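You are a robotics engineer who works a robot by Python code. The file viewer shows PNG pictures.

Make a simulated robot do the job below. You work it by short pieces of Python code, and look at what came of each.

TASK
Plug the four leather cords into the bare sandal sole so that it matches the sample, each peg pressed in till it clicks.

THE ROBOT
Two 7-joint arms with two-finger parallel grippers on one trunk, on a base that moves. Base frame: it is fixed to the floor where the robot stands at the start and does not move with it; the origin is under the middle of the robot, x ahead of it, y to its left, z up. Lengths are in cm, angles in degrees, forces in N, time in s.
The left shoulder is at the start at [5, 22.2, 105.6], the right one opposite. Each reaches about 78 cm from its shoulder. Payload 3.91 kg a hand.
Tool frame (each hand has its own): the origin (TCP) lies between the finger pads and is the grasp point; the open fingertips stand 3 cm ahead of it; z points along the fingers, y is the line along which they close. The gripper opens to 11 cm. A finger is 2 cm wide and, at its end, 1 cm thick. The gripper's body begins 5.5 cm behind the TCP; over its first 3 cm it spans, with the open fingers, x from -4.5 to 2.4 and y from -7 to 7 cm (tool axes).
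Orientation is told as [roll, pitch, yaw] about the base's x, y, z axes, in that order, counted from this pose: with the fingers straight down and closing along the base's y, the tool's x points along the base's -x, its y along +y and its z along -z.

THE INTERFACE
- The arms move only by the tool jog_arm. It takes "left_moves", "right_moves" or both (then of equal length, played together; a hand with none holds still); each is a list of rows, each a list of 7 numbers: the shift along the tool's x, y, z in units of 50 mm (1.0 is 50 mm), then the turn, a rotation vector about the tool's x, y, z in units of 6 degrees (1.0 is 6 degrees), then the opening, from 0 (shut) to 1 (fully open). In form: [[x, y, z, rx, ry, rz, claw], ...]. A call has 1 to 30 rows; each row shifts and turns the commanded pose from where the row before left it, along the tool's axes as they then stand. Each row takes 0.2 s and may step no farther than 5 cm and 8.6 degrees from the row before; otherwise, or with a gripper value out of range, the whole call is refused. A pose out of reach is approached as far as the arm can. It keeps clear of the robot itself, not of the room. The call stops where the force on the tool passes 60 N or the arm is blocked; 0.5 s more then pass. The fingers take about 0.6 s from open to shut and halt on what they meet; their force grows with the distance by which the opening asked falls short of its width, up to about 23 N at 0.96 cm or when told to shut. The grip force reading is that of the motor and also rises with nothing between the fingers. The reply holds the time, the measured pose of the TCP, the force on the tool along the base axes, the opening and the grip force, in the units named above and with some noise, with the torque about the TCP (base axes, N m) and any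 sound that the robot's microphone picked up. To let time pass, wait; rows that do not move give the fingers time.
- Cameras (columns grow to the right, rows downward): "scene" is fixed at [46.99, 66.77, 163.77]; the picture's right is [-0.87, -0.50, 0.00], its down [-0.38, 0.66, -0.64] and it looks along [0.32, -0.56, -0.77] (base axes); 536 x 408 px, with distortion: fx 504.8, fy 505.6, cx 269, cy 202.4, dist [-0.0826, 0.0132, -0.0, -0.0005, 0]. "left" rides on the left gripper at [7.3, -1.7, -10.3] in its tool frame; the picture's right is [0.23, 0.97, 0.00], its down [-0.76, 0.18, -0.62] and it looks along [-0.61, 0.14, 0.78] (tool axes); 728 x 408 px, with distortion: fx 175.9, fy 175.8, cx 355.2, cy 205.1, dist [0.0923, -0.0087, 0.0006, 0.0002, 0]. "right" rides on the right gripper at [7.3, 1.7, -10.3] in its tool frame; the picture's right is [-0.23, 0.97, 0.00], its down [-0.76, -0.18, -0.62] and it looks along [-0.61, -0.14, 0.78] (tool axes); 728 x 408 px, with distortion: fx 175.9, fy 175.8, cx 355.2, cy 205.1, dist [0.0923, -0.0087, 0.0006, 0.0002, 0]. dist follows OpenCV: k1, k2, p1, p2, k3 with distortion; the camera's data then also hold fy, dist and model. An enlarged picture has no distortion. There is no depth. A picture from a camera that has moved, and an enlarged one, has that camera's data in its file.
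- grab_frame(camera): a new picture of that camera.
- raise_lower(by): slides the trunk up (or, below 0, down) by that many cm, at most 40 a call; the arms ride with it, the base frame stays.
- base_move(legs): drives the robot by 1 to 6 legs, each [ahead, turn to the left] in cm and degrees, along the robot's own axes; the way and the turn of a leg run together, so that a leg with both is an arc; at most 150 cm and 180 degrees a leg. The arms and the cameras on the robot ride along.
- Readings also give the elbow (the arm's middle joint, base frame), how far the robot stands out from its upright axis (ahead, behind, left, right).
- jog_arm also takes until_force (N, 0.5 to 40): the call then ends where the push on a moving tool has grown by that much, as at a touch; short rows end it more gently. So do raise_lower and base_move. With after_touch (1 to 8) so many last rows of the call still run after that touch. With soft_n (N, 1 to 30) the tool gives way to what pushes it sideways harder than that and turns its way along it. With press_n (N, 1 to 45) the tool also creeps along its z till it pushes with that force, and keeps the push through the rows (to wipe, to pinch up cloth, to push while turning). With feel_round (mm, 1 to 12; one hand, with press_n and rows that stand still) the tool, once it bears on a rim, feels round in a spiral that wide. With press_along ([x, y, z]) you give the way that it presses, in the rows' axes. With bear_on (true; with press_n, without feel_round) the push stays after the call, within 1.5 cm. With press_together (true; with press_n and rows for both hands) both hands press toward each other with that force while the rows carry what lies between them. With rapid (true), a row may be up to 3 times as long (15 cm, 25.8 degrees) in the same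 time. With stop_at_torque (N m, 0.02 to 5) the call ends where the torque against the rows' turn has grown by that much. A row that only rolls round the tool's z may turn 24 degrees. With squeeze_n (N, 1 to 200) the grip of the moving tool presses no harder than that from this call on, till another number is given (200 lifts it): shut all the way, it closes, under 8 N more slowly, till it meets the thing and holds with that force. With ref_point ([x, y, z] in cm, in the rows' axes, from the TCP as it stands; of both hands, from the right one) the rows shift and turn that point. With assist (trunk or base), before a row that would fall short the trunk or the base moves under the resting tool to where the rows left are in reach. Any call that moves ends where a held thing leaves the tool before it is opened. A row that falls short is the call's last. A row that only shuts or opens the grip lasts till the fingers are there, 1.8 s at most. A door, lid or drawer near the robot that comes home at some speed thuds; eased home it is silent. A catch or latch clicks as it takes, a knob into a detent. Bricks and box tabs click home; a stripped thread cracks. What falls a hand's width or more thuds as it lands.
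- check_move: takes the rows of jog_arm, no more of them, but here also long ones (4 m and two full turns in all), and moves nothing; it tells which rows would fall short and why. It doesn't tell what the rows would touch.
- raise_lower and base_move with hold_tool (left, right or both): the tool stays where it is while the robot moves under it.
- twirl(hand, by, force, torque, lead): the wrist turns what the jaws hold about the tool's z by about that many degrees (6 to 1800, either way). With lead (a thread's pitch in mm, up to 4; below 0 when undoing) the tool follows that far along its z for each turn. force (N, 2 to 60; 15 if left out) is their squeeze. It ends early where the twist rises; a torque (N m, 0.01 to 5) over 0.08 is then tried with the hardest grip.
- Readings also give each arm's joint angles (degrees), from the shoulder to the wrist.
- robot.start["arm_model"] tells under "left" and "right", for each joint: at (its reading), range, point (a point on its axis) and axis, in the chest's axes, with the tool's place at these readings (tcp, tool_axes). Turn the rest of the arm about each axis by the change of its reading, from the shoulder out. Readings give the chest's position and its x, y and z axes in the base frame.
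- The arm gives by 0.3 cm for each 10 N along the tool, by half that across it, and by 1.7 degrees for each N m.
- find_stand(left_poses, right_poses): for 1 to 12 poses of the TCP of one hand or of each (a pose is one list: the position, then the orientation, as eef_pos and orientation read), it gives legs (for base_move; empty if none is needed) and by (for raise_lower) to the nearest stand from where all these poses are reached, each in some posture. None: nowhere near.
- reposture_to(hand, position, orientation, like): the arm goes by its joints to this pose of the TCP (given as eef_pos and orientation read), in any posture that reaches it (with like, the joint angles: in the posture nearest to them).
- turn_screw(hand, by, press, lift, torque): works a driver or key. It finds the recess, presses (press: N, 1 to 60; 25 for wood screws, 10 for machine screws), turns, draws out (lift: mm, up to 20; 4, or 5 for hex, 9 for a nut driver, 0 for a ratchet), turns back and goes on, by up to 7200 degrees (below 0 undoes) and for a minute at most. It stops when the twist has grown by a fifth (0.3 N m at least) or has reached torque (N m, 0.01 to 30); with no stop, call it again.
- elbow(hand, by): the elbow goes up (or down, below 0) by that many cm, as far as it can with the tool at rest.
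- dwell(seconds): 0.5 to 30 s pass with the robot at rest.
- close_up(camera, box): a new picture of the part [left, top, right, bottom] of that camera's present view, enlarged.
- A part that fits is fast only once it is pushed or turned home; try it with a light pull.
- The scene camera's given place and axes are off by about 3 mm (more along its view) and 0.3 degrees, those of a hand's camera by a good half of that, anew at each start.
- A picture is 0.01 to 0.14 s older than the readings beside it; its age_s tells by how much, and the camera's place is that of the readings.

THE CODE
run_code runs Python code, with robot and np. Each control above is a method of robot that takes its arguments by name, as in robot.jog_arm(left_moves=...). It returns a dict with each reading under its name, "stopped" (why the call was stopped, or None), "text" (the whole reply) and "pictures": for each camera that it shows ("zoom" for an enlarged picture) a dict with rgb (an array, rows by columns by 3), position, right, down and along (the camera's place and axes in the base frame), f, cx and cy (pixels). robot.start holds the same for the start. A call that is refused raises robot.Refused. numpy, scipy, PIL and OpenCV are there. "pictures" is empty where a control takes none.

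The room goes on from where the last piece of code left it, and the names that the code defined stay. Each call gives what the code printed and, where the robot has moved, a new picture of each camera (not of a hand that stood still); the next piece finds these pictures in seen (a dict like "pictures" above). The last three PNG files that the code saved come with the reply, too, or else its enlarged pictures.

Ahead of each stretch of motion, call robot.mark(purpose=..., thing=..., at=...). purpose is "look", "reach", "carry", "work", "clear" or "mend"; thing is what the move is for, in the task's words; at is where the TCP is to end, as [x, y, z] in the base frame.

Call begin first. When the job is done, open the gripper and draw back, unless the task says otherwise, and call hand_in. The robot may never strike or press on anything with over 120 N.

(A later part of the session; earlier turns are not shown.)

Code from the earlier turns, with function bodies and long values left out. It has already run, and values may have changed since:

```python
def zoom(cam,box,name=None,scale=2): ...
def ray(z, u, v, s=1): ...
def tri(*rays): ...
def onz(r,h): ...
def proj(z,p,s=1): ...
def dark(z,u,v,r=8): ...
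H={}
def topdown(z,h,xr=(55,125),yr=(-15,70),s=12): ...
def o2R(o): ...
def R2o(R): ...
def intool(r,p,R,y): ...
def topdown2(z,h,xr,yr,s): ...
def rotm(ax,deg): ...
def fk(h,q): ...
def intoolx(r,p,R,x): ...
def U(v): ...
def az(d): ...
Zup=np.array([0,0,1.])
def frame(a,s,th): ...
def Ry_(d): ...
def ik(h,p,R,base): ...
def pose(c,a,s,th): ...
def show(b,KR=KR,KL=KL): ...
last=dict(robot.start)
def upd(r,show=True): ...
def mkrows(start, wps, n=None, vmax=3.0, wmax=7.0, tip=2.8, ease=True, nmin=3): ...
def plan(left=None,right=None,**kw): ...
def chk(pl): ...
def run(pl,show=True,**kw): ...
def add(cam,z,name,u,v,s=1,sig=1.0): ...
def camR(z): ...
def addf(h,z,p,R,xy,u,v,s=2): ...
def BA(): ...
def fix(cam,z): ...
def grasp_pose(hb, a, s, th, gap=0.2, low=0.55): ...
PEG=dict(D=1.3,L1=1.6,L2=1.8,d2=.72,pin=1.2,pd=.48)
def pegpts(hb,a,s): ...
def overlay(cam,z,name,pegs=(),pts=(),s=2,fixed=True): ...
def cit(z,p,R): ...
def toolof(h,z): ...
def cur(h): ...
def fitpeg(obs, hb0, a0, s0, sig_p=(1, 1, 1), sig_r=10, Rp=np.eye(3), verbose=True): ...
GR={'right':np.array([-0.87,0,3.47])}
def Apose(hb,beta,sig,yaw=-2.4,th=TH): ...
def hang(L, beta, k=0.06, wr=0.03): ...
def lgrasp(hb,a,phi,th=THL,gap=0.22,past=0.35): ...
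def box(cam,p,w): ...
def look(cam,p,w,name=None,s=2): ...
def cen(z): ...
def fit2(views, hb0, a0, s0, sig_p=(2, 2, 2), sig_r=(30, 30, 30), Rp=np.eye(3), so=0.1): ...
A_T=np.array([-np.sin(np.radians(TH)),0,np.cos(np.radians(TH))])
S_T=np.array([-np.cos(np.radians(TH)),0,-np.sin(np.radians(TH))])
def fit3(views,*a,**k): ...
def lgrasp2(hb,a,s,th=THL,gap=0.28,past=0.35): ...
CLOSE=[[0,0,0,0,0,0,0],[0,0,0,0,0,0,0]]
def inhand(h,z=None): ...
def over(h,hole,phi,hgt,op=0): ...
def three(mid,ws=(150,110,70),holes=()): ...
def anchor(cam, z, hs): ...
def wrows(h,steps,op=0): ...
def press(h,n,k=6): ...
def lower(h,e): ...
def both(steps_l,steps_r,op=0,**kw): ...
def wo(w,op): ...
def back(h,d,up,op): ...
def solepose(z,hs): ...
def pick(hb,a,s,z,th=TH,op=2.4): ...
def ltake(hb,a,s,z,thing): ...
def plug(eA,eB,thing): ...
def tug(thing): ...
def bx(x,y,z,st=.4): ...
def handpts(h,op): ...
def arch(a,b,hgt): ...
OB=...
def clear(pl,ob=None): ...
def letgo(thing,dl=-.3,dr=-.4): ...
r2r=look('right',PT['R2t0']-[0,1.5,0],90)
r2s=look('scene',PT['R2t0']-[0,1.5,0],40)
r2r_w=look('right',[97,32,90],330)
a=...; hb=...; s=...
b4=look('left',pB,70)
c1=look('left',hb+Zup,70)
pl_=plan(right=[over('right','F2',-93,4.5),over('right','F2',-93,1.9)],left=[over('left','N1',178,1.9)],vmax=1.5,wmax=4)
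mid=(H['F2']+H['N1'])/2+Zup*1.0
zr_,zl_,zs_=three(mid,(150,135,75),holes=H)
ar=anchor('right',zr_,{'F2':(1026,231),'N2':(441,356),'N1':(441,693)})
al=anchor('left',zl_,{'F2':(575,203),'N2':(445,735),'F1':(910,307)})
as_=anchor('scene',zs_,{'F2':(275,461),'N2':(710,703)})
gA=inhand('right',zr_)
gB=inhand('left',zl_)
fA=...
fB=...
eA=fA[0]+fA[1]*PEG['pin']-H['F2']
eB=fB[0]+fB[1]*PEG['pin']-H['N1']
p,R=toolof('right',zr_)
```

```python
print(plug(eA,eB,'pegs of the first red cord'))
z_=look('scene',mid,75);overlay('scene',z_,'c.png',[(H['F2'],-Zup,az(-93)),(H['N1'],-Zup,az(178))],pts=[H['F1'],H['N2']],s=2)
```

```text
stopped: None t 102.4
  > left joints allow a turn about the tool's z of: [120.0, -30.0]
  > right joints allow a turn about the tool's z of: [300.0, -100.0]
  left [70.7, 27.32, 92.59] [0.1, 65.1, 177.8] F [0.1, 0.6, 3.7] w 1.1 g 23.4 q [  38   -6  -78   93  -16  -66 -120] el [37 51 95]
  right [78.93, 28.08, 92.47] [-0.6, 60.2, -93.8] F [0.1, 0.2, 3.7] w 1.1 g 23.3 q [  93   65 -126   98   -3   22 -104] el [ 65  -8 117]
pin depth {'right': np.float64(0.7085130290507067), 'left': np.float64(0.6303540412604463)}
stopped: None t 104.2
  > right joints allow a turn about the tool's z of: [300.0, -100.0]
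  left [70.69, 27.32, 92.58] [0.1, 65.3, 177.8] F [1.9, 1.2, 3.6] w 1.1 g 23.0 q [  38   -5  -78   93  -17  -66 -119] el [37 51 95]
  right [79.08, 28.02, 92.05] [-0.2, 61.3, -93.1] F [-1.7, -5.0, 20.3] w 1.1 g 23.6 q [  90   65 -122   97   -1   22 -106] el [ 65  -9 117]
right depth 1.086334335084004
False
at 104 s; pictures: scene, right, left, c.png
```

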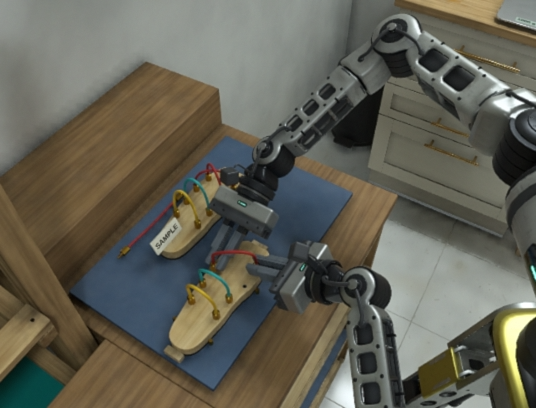

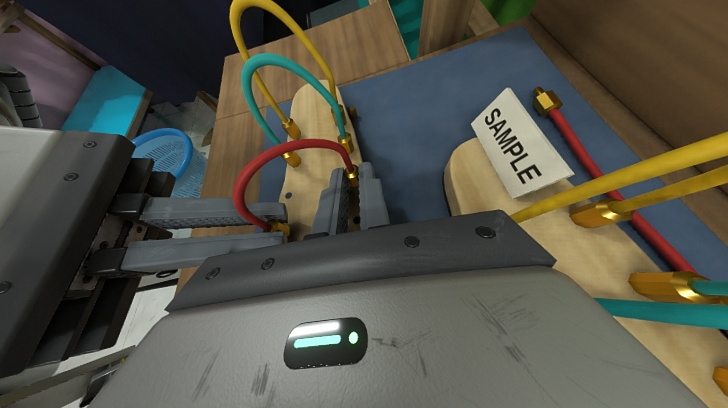

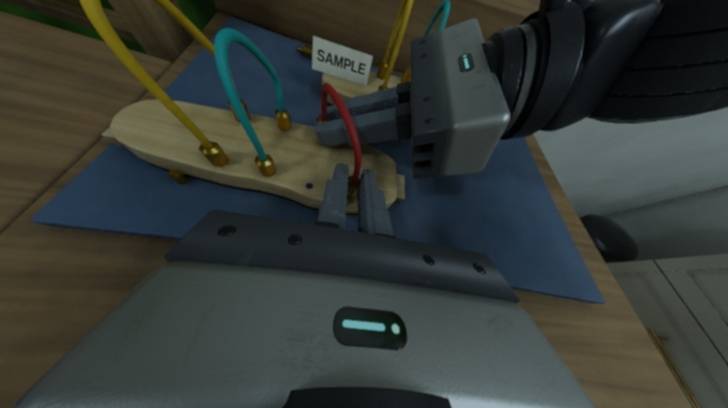

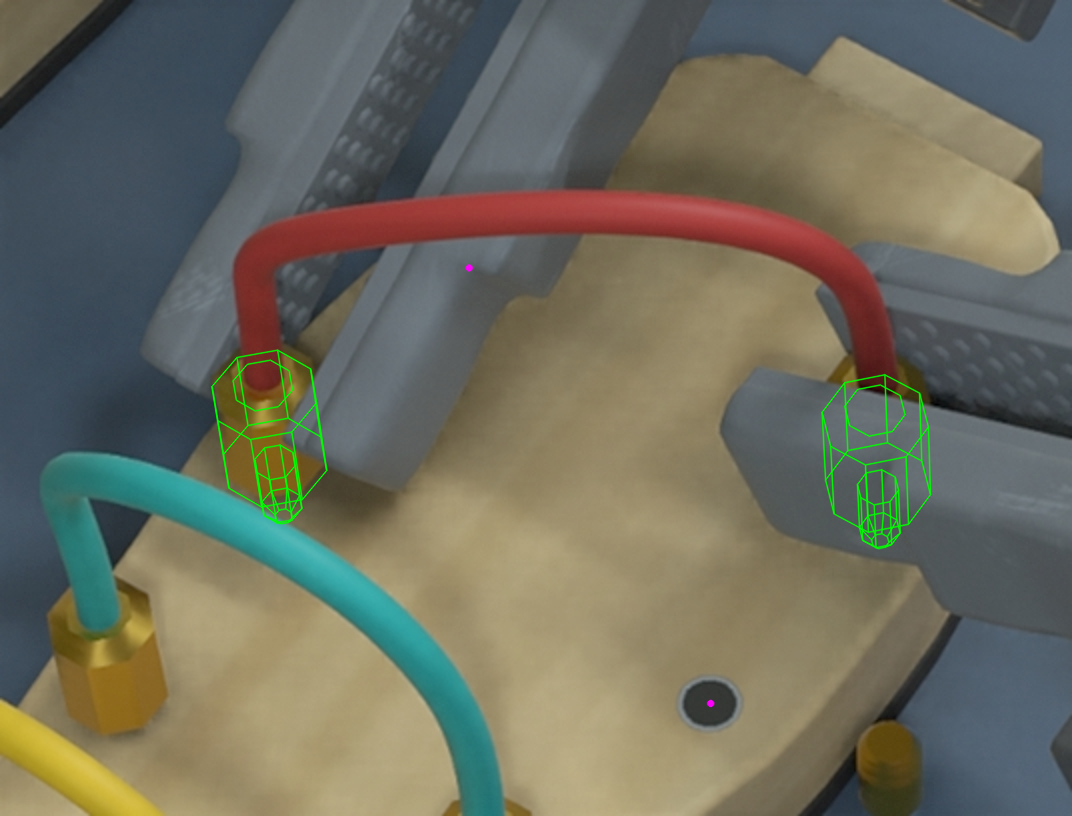

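```python
print(last['right_moment'],last['right_ft_force'])
p,R=cur('right');F=np.array(last['right_ft_force'])
for nm,pt in (('peg',GR['right']+A_T*.5),('corner-',[-1,-1,2.95]),('corner mid',[-1,0,2.95])): print(nm,np.cross(R@pt/100,F),p+R@pt)
z_=look('scene',H['F2']+[-.5,-.5,.5],35);overlay('scene',z_,'c.png',[(H['F2'],-Zup,az(-93))])
z2_=look('left',H['F2']+[-.5,-.5,.5],55,'b.png')
z3_=look('right',H['F2']+Zup,70);overlay('right',z3_,'a.png',[inhand('right',z3_)],s=1)
```

```text
[0.35, -0.01, 0.03] [-1.7, -5.0, 20.3]
peg [0.41 0.02 0.04] [79.13 30.61 89.36]
corner- [0.32 0.22 0.08] [78.1  30.02 89.93]
corner mid [0.31 0.02 0.03] [79.09 29.97 89.93]
at 104 s; pictures: c.png, b.png, a.png
```

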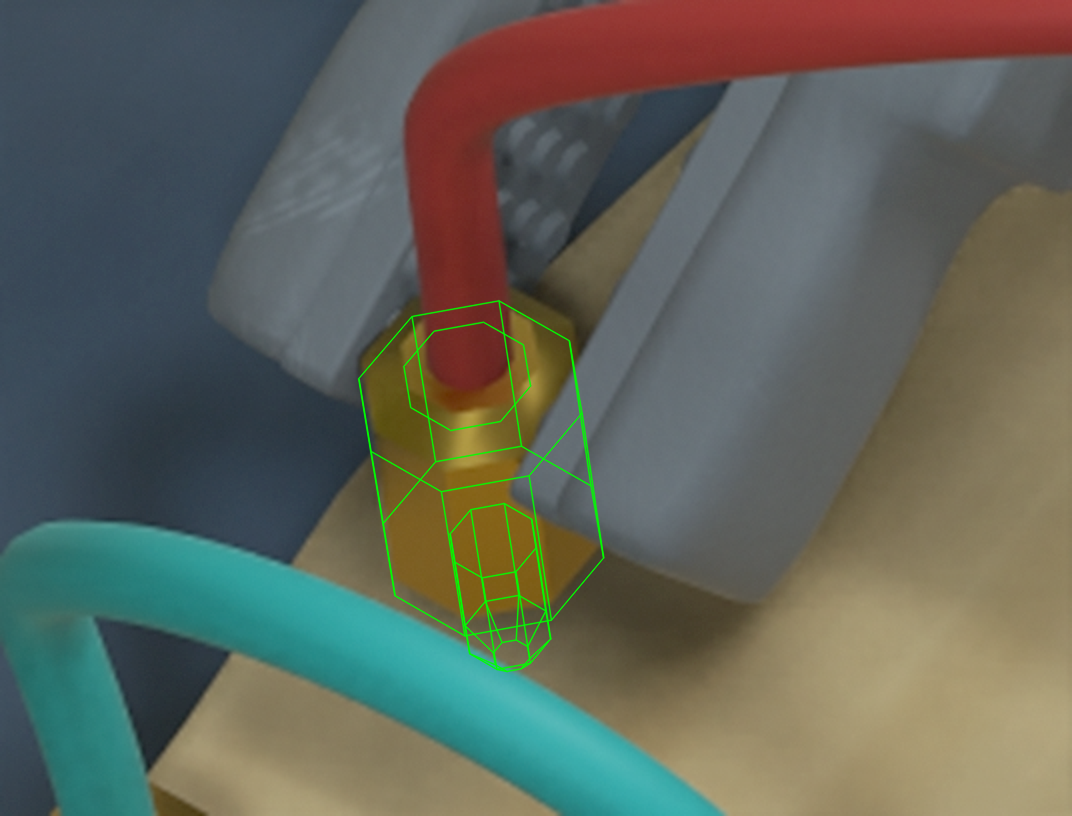

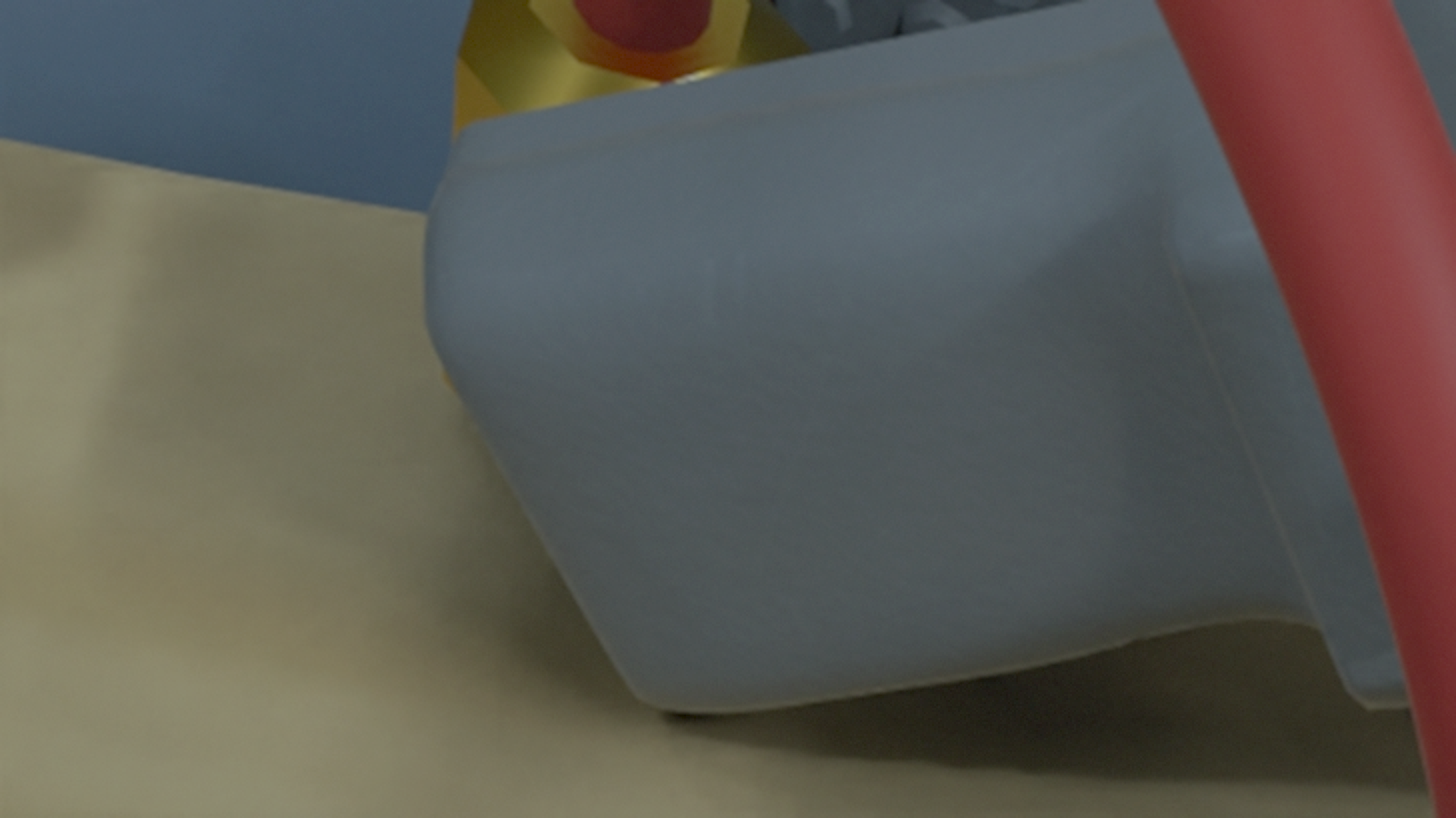

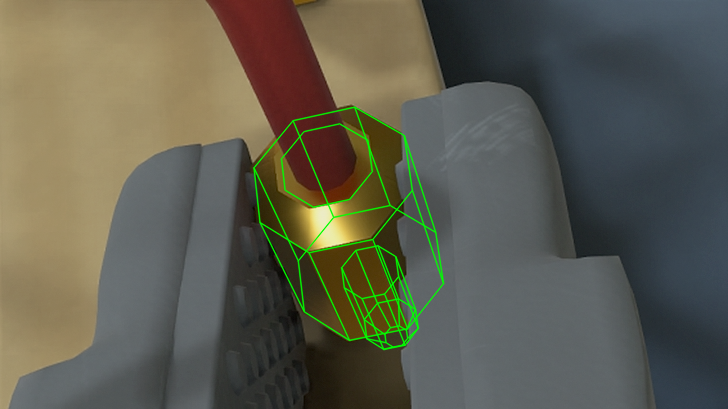

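```python
r=press('right',26,7)
if 'snap' in r['text']: r=press('left',23,8)
z_=look('scene',mid,75);overlay('scene',z_,'c.png',[(H['F2'],-Zup,az(-93)),(H['N1'],-Zup,az(178))],pts=[H['F1'],H['N2']],s=2)
z3_=look('right',H['F2']+Zup,70);overlay('right',z3_,'a.png',[inhand('right',z3_)],s=1);print(last['right_moment'])
```

```text
stopped: None t 105.8
  > right joints allow a turn about the tool's z of: [300.0, -100.0]
  left [70.68, 27.32, 92.58] [0.0, 65.3, 177.8] F [2.6, 0.1, 2.0] w 1.1 g 22.9 q [  38   -6  -78   93  -17  -66 -119] el [37 51 95]
  right [79.08, 28.01, 92.03] [0.0, 61.7, -93.0] F [-2.0, -6.2, 24.3] w 1.1 g 23.2 q [  89   66 -122   96   -1   22 -107] el [ 65  -9 117]
[0.44, 0.02, -0.03]
at 106 s; pictures: scene, c.png, a.png
```

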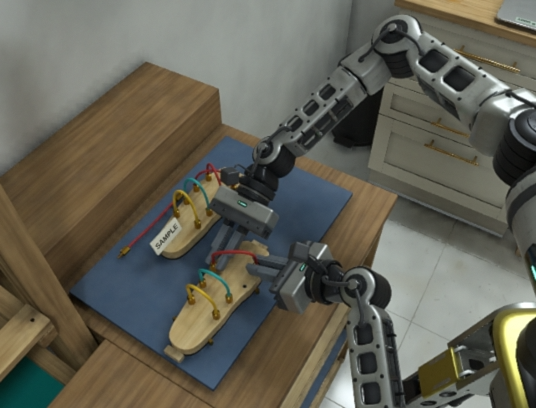

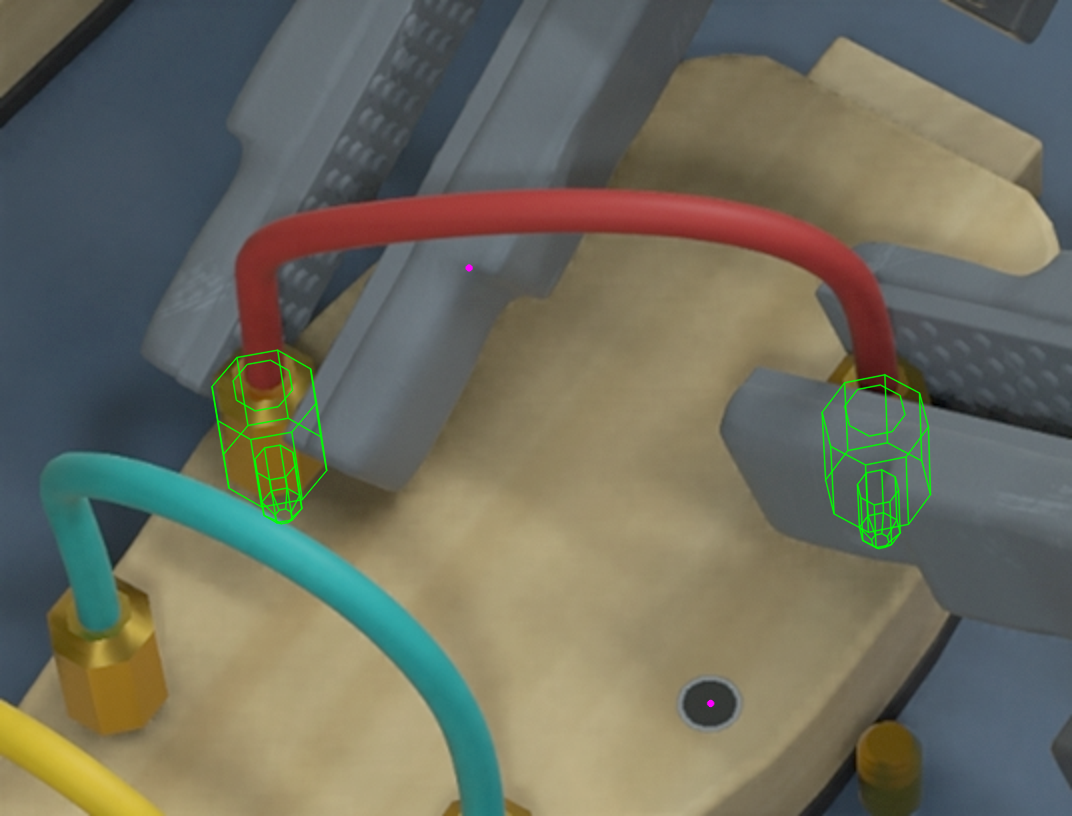

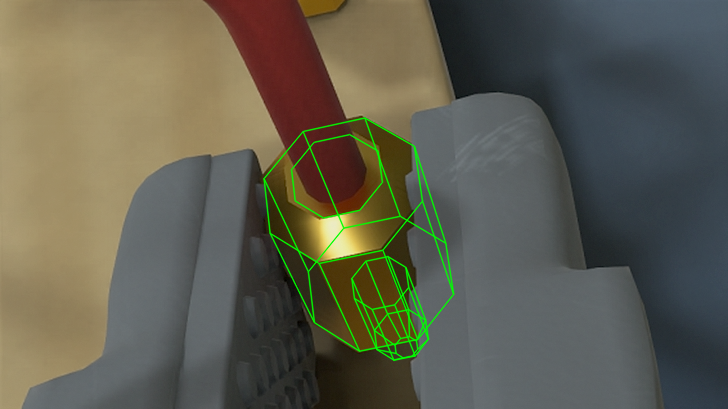

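```python
r=press('left',20,8)
p,R=cur('right');sv=R@S_T
robot.mark(purpose='mend',thing='far peg of the first red cord',at=(p+Zup*.4-sv*.5).tolist())
d=last['right_ft_force'][2]/15.3
run({'right_moves':wrows('right',[[0,0,d/3]]*3)})
z_=look('scene',mid,75);overlay('scene',z_,'c.png',[(H['F2'],-Zup,az(-93)),(H['N1'],-Zup,az(178))],pts=[H['F1'],H['N2']],s=2)
```

```text
stopped: None t 107.6
  > left joints allow a turn about the tool's z of: [120.0, -30.0]
  > heard: snap
  left [70.69, 27.3, 91.96] [-0.6, 66.9, 177.2] F [2.0, 4.0, 20.4] w 1.11 g 22.6 q [  38   -5  -79   92  -20  -64 -118] el [37 51 95]
  right [79.07, 28.02, 92.03] [0.3, 61.4, -92.7] F [-0.8, -5.6, 23.9] w 1.1 g 23.4 q [  89   65 -122   96   -1   22 -107] el [ 65  -9 117]
stopped: None t 108.5
  > right joints allow a turn about the tool's z of: [300.0, -100.0]
  left [70.71, 27.31, 91.92] [-0.2, 66.8, 177.6] F [-1.7, 3.6, 20.8] w 1.1 g 23.1 q [  38   -5  -79   92  -20  -64 -118] el [37 51 95]
  right [79.02, 28.16, 92.26] [0.1, 60.1, -93.1] F [2.0, 0.7, -3.5] w 1.1 g 23.0 q [  92   65 -124   98   -3   21 -104] el [ 65  -9 117]
at 108 s; pictures: scene, left, c.png
```

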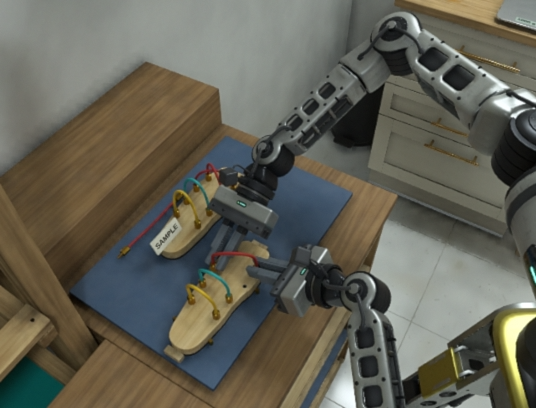

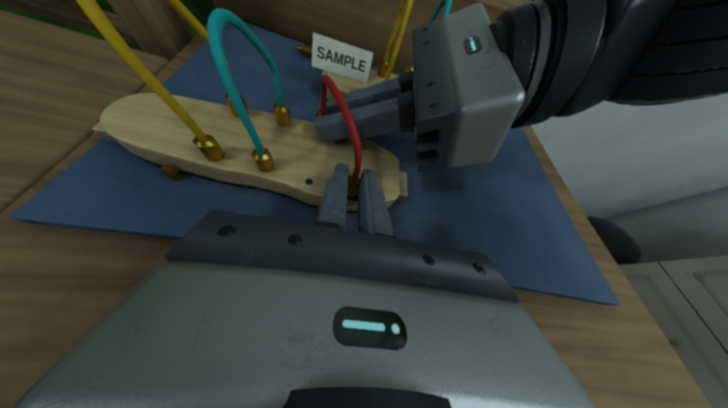

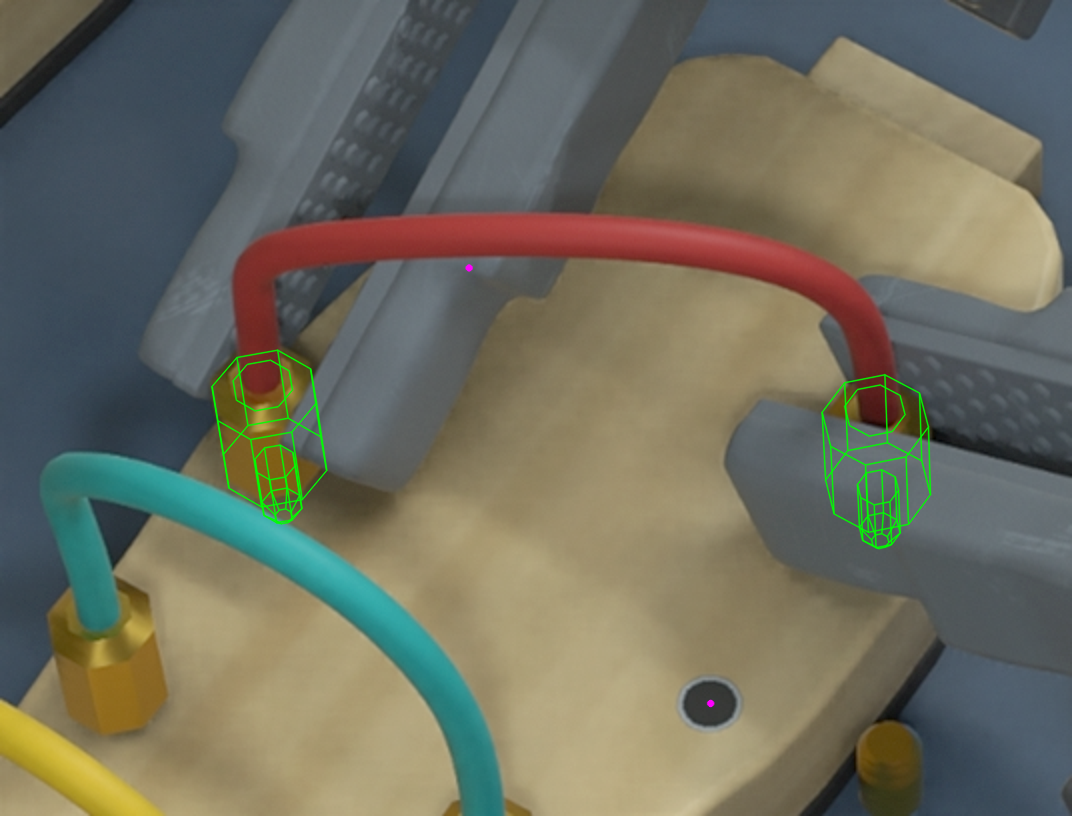

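```python
run({'right_moves':wrows('right',[[0,0,0],Zup*.15-sv*.5,[0,0,0]],1.8)+CLOSE})
z3_=look('right',H['F2']+Zup,70);overlay('right',z3_,'a.png',[inhand('right',z3_)],s=1)
if 1.0<last['right_gripper_width']<1.3:
    robot.mark(purpose='work',thing='far peg of the first red cord',at=(cur('right')[0]-Zup*.2).tolist())
    r=press('right',20,8)
z_=look('scene',mid,75);overlay('scene',z_,'c.png',[(H['F2'],-Zup,az(-93)),(H['N1'],-Zup,az(178))],pts=[H['F1'],H['N2']],s=2)
```

```text
stopped: None t 111.0
  > right joints allow a turn about the tool's z of: [300.0, -100.0]
  left [70.72, 27.3, 91.92] [-0.3, 66.7, 177.6] F [-3.1, 3.2, 20.1] w 1.1 g 23.4 q [  38   -5  -79   92  -19  -64 -118] el [37 51 95]
  right [79.03, 28.6, 92.65] [-0.2, 60.2, -93.5] F [1.4, 0.9, 0.9] w 1.11 g 22.7 q [  92   65 -124   98   -4   21 -103] el [ 65  -8 118]
stopped: None t 112.8
  > right joints allow a turn about the tool's z of: [300.0, -100.0]
  > heard: snap
  left [70.71, 27.3, 91.91] [-0.4, 66.8, 177.3] F [0.2, 2.6, 19.6] w 1.1 g 23.2 q [  38   -5  -79   92  -20  -64 -118] el [37 51 95]
  right [79.03, 28.59, 92.38] [0.2, 61.3, -92.9] F [1.3, -2.5, 19.7] w 1.1 g 23.5 q [  89   65 -121   97   -2   22 -105] el [ 65  -8 117]
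at 113 s; pictures: scene, right, a.png, c.png
```

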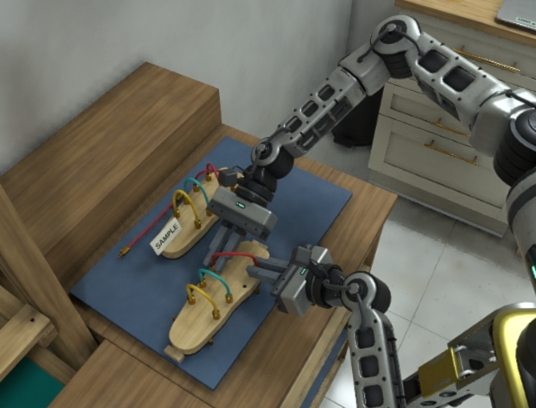

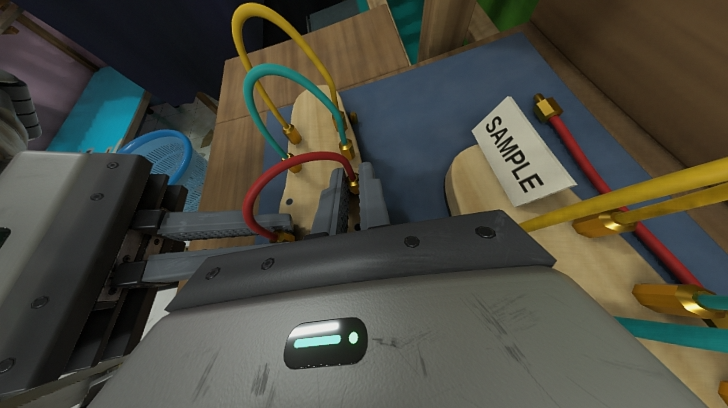

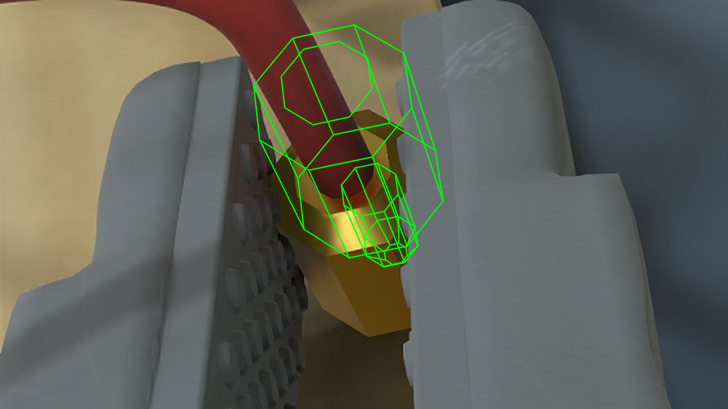

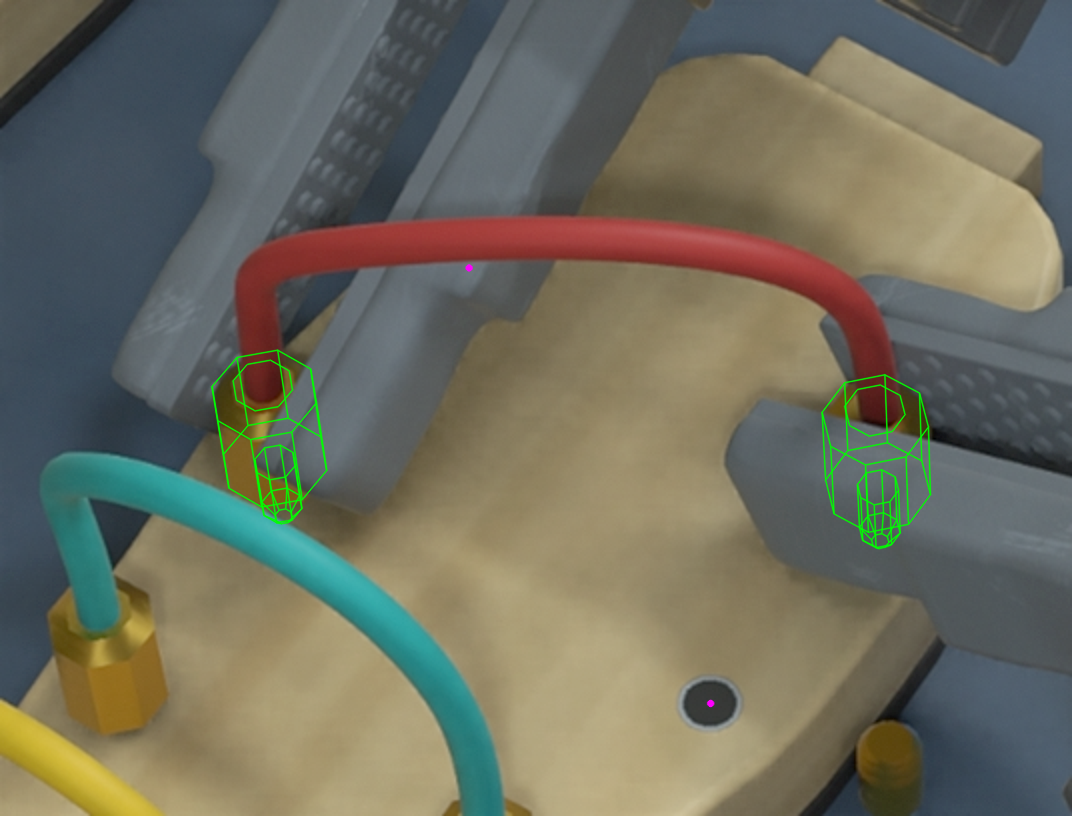

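```python
tug('pegs of the first red cord')
z_=look('scene',mid,75);overlay('scene',z_,'c.png',[(H['F2'],-Zup,az(-93)),(H['N1'],-Zup,az(178)),(H['F3'],-Zup,az(-93))],pts=[H['F1'],H['N2']],s=2)
overlay('right',r2r,'a.png');overlay('scene',r2s,'b.png')
```

```text
stopped: None t 114.3
  > left joints allow a turn about the tool's z of: [120.0, -40.0]
  > right joints allow a turn about the tool's z of: [300.0, -100.0]
  left [70.75, 27.36, 92.21] [0.1, 64.9, 177.8] F [-0.1, -0.6, 0.0] w 1.1 g 22.2 q [  38   -5  -79   93  -17  -66 -119] el [37 51 95]
  right [78.9, 28.57, 92.69] [-0.7, 59.9, -93.8] F [0.5, -0.1, -2.8] w 1.1 g 23.6 q [  93   65 -125   98   -4   21 -101] el [ 65  -9 117]
at 114 s; pictures: scene, right, left, c.png, a.png, b.png
```

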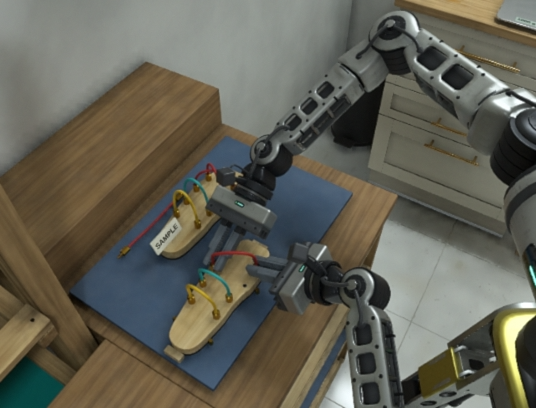

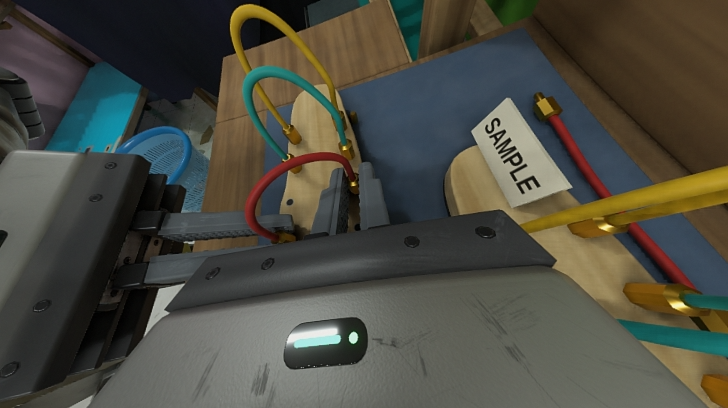

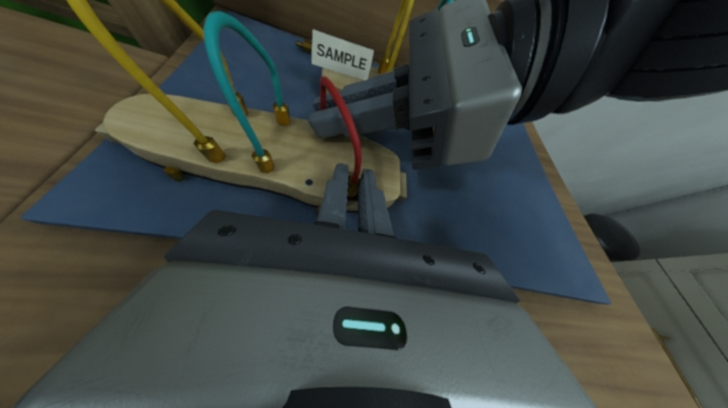

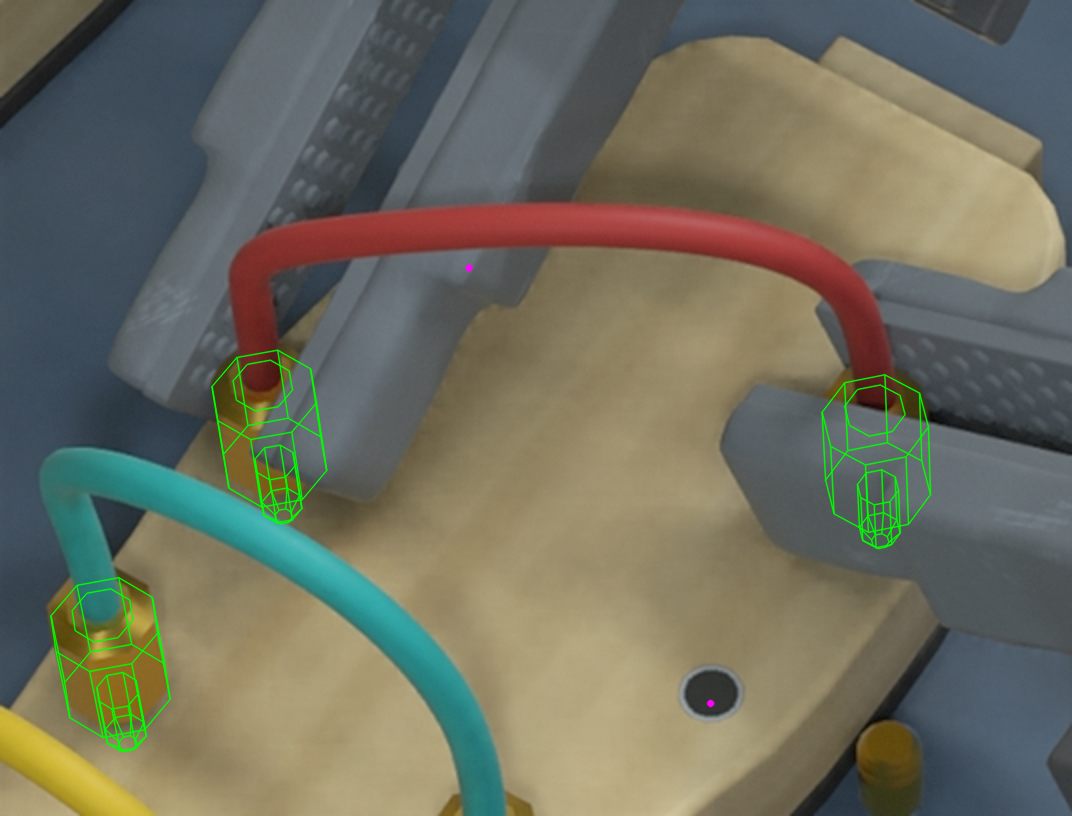

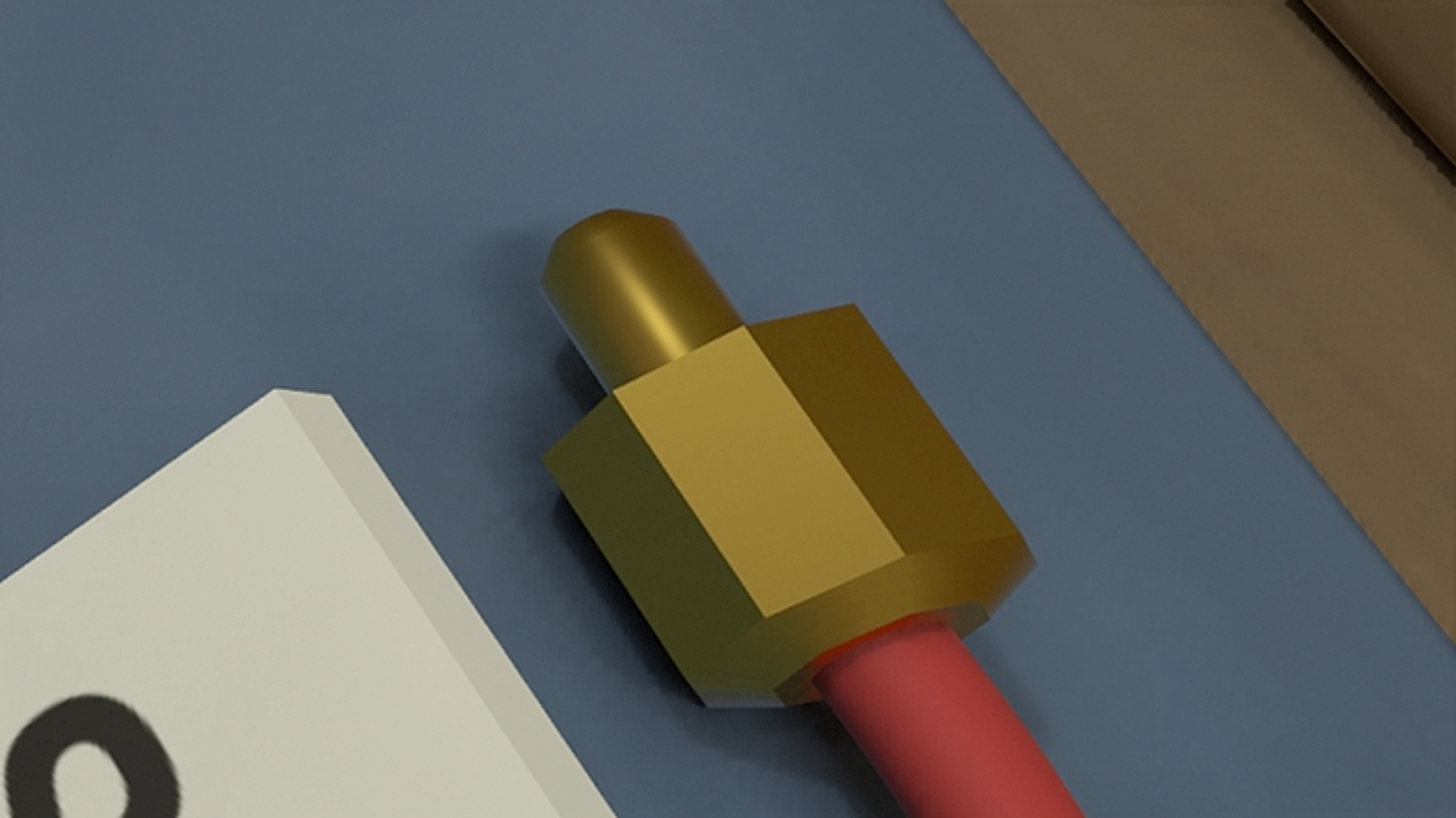

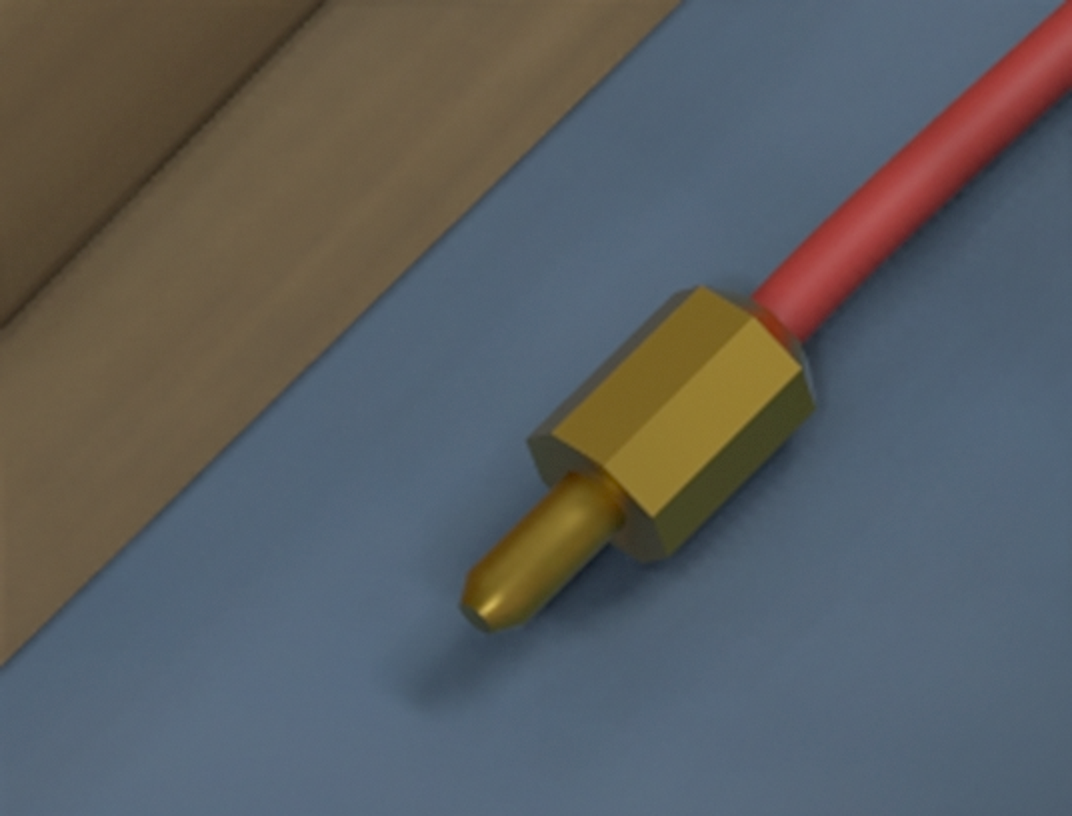

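```python
letgo('first red leather cord',-.25,-.35)
hb2,a2,s2=fit2([(fix('scene',r2s),{(3,0):(551,432),(3,7):(603,464),(3,6):(652,516),(3,5):(668,553),(3,1):(528,440),(4,0):(701,286),(4,7):(754,317),(4,6):(802,368),(4,5):(816,404)}),
 (fix('right',r2r),{(3,0):(855,304),(3,7):(745,325),(3,6):(613,392),(3,5):(543,459),(4,0):(1021,533),(4,7):(904,554),(4,6):(766,617),(4,5):(704,703)})],[96.6,35.2,87.55],az(87),Zup,sig_p=(1,1,.05))
for hz in (85.95,86.15): print([onz(ray(fix('scene',r2s),*uv,2),hz) for uv in((0,328),(328,0))],[onz(ray(fix('right',r2r),*uv,2),hz) for uv in((1292,0),(1456,178))])
OB['mine']=np.vstack([OB['mine'],arch(H['N1'],H['F2'],5)])
rs=zoom('scene',[20,150,180,300],'a.png');overlay('right',r2r_w,'b.png')
```

```text
stopped: None t 115.0
  > left joints allow a turn about the tool's z of: [120.0, -30.0]
  > right joints allow a turn about the tool's z of: [300.0, -100.0]
  left [70.72, 27.37, 92.09] [0.0, 65.0, 177.8] F [-0.5, 0.3, -0.9] w 2.07 g 0.1 q [  38   -5  -79   92  -17  -66 -119] el [37 51 95]
  right [79.05, 28.54, 92.46] [-0.6, 60.1, -93.8] F [-0.5, -0.1, -0.9] w 2.12 g 0.1 q [  92   65 -124   98   -4   21 -102] el [ 65  -9 117]
fit rms px 4.5 max 20.5 offs [-0.09 -0.08  0.07] | hb [96.77 35.24 87.57] a [ 0.05  1.   -0.01] s az 163
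[array([102.55,  35.57,  85.95]), array([102.47,  32.13,  85.95])] [array([102.48,  37.82,  85.95]), array([102.47,  36.37,  85.95])]
[array([102.41,  35.65,  86.15]), array([102.33,  32.22,  86.15])] [array([102.23,  37.69,  86.15]), array([102.21,  36.25,  86.15])]
at 115 s; pictures: scene, right, left, a.png, b.png
```

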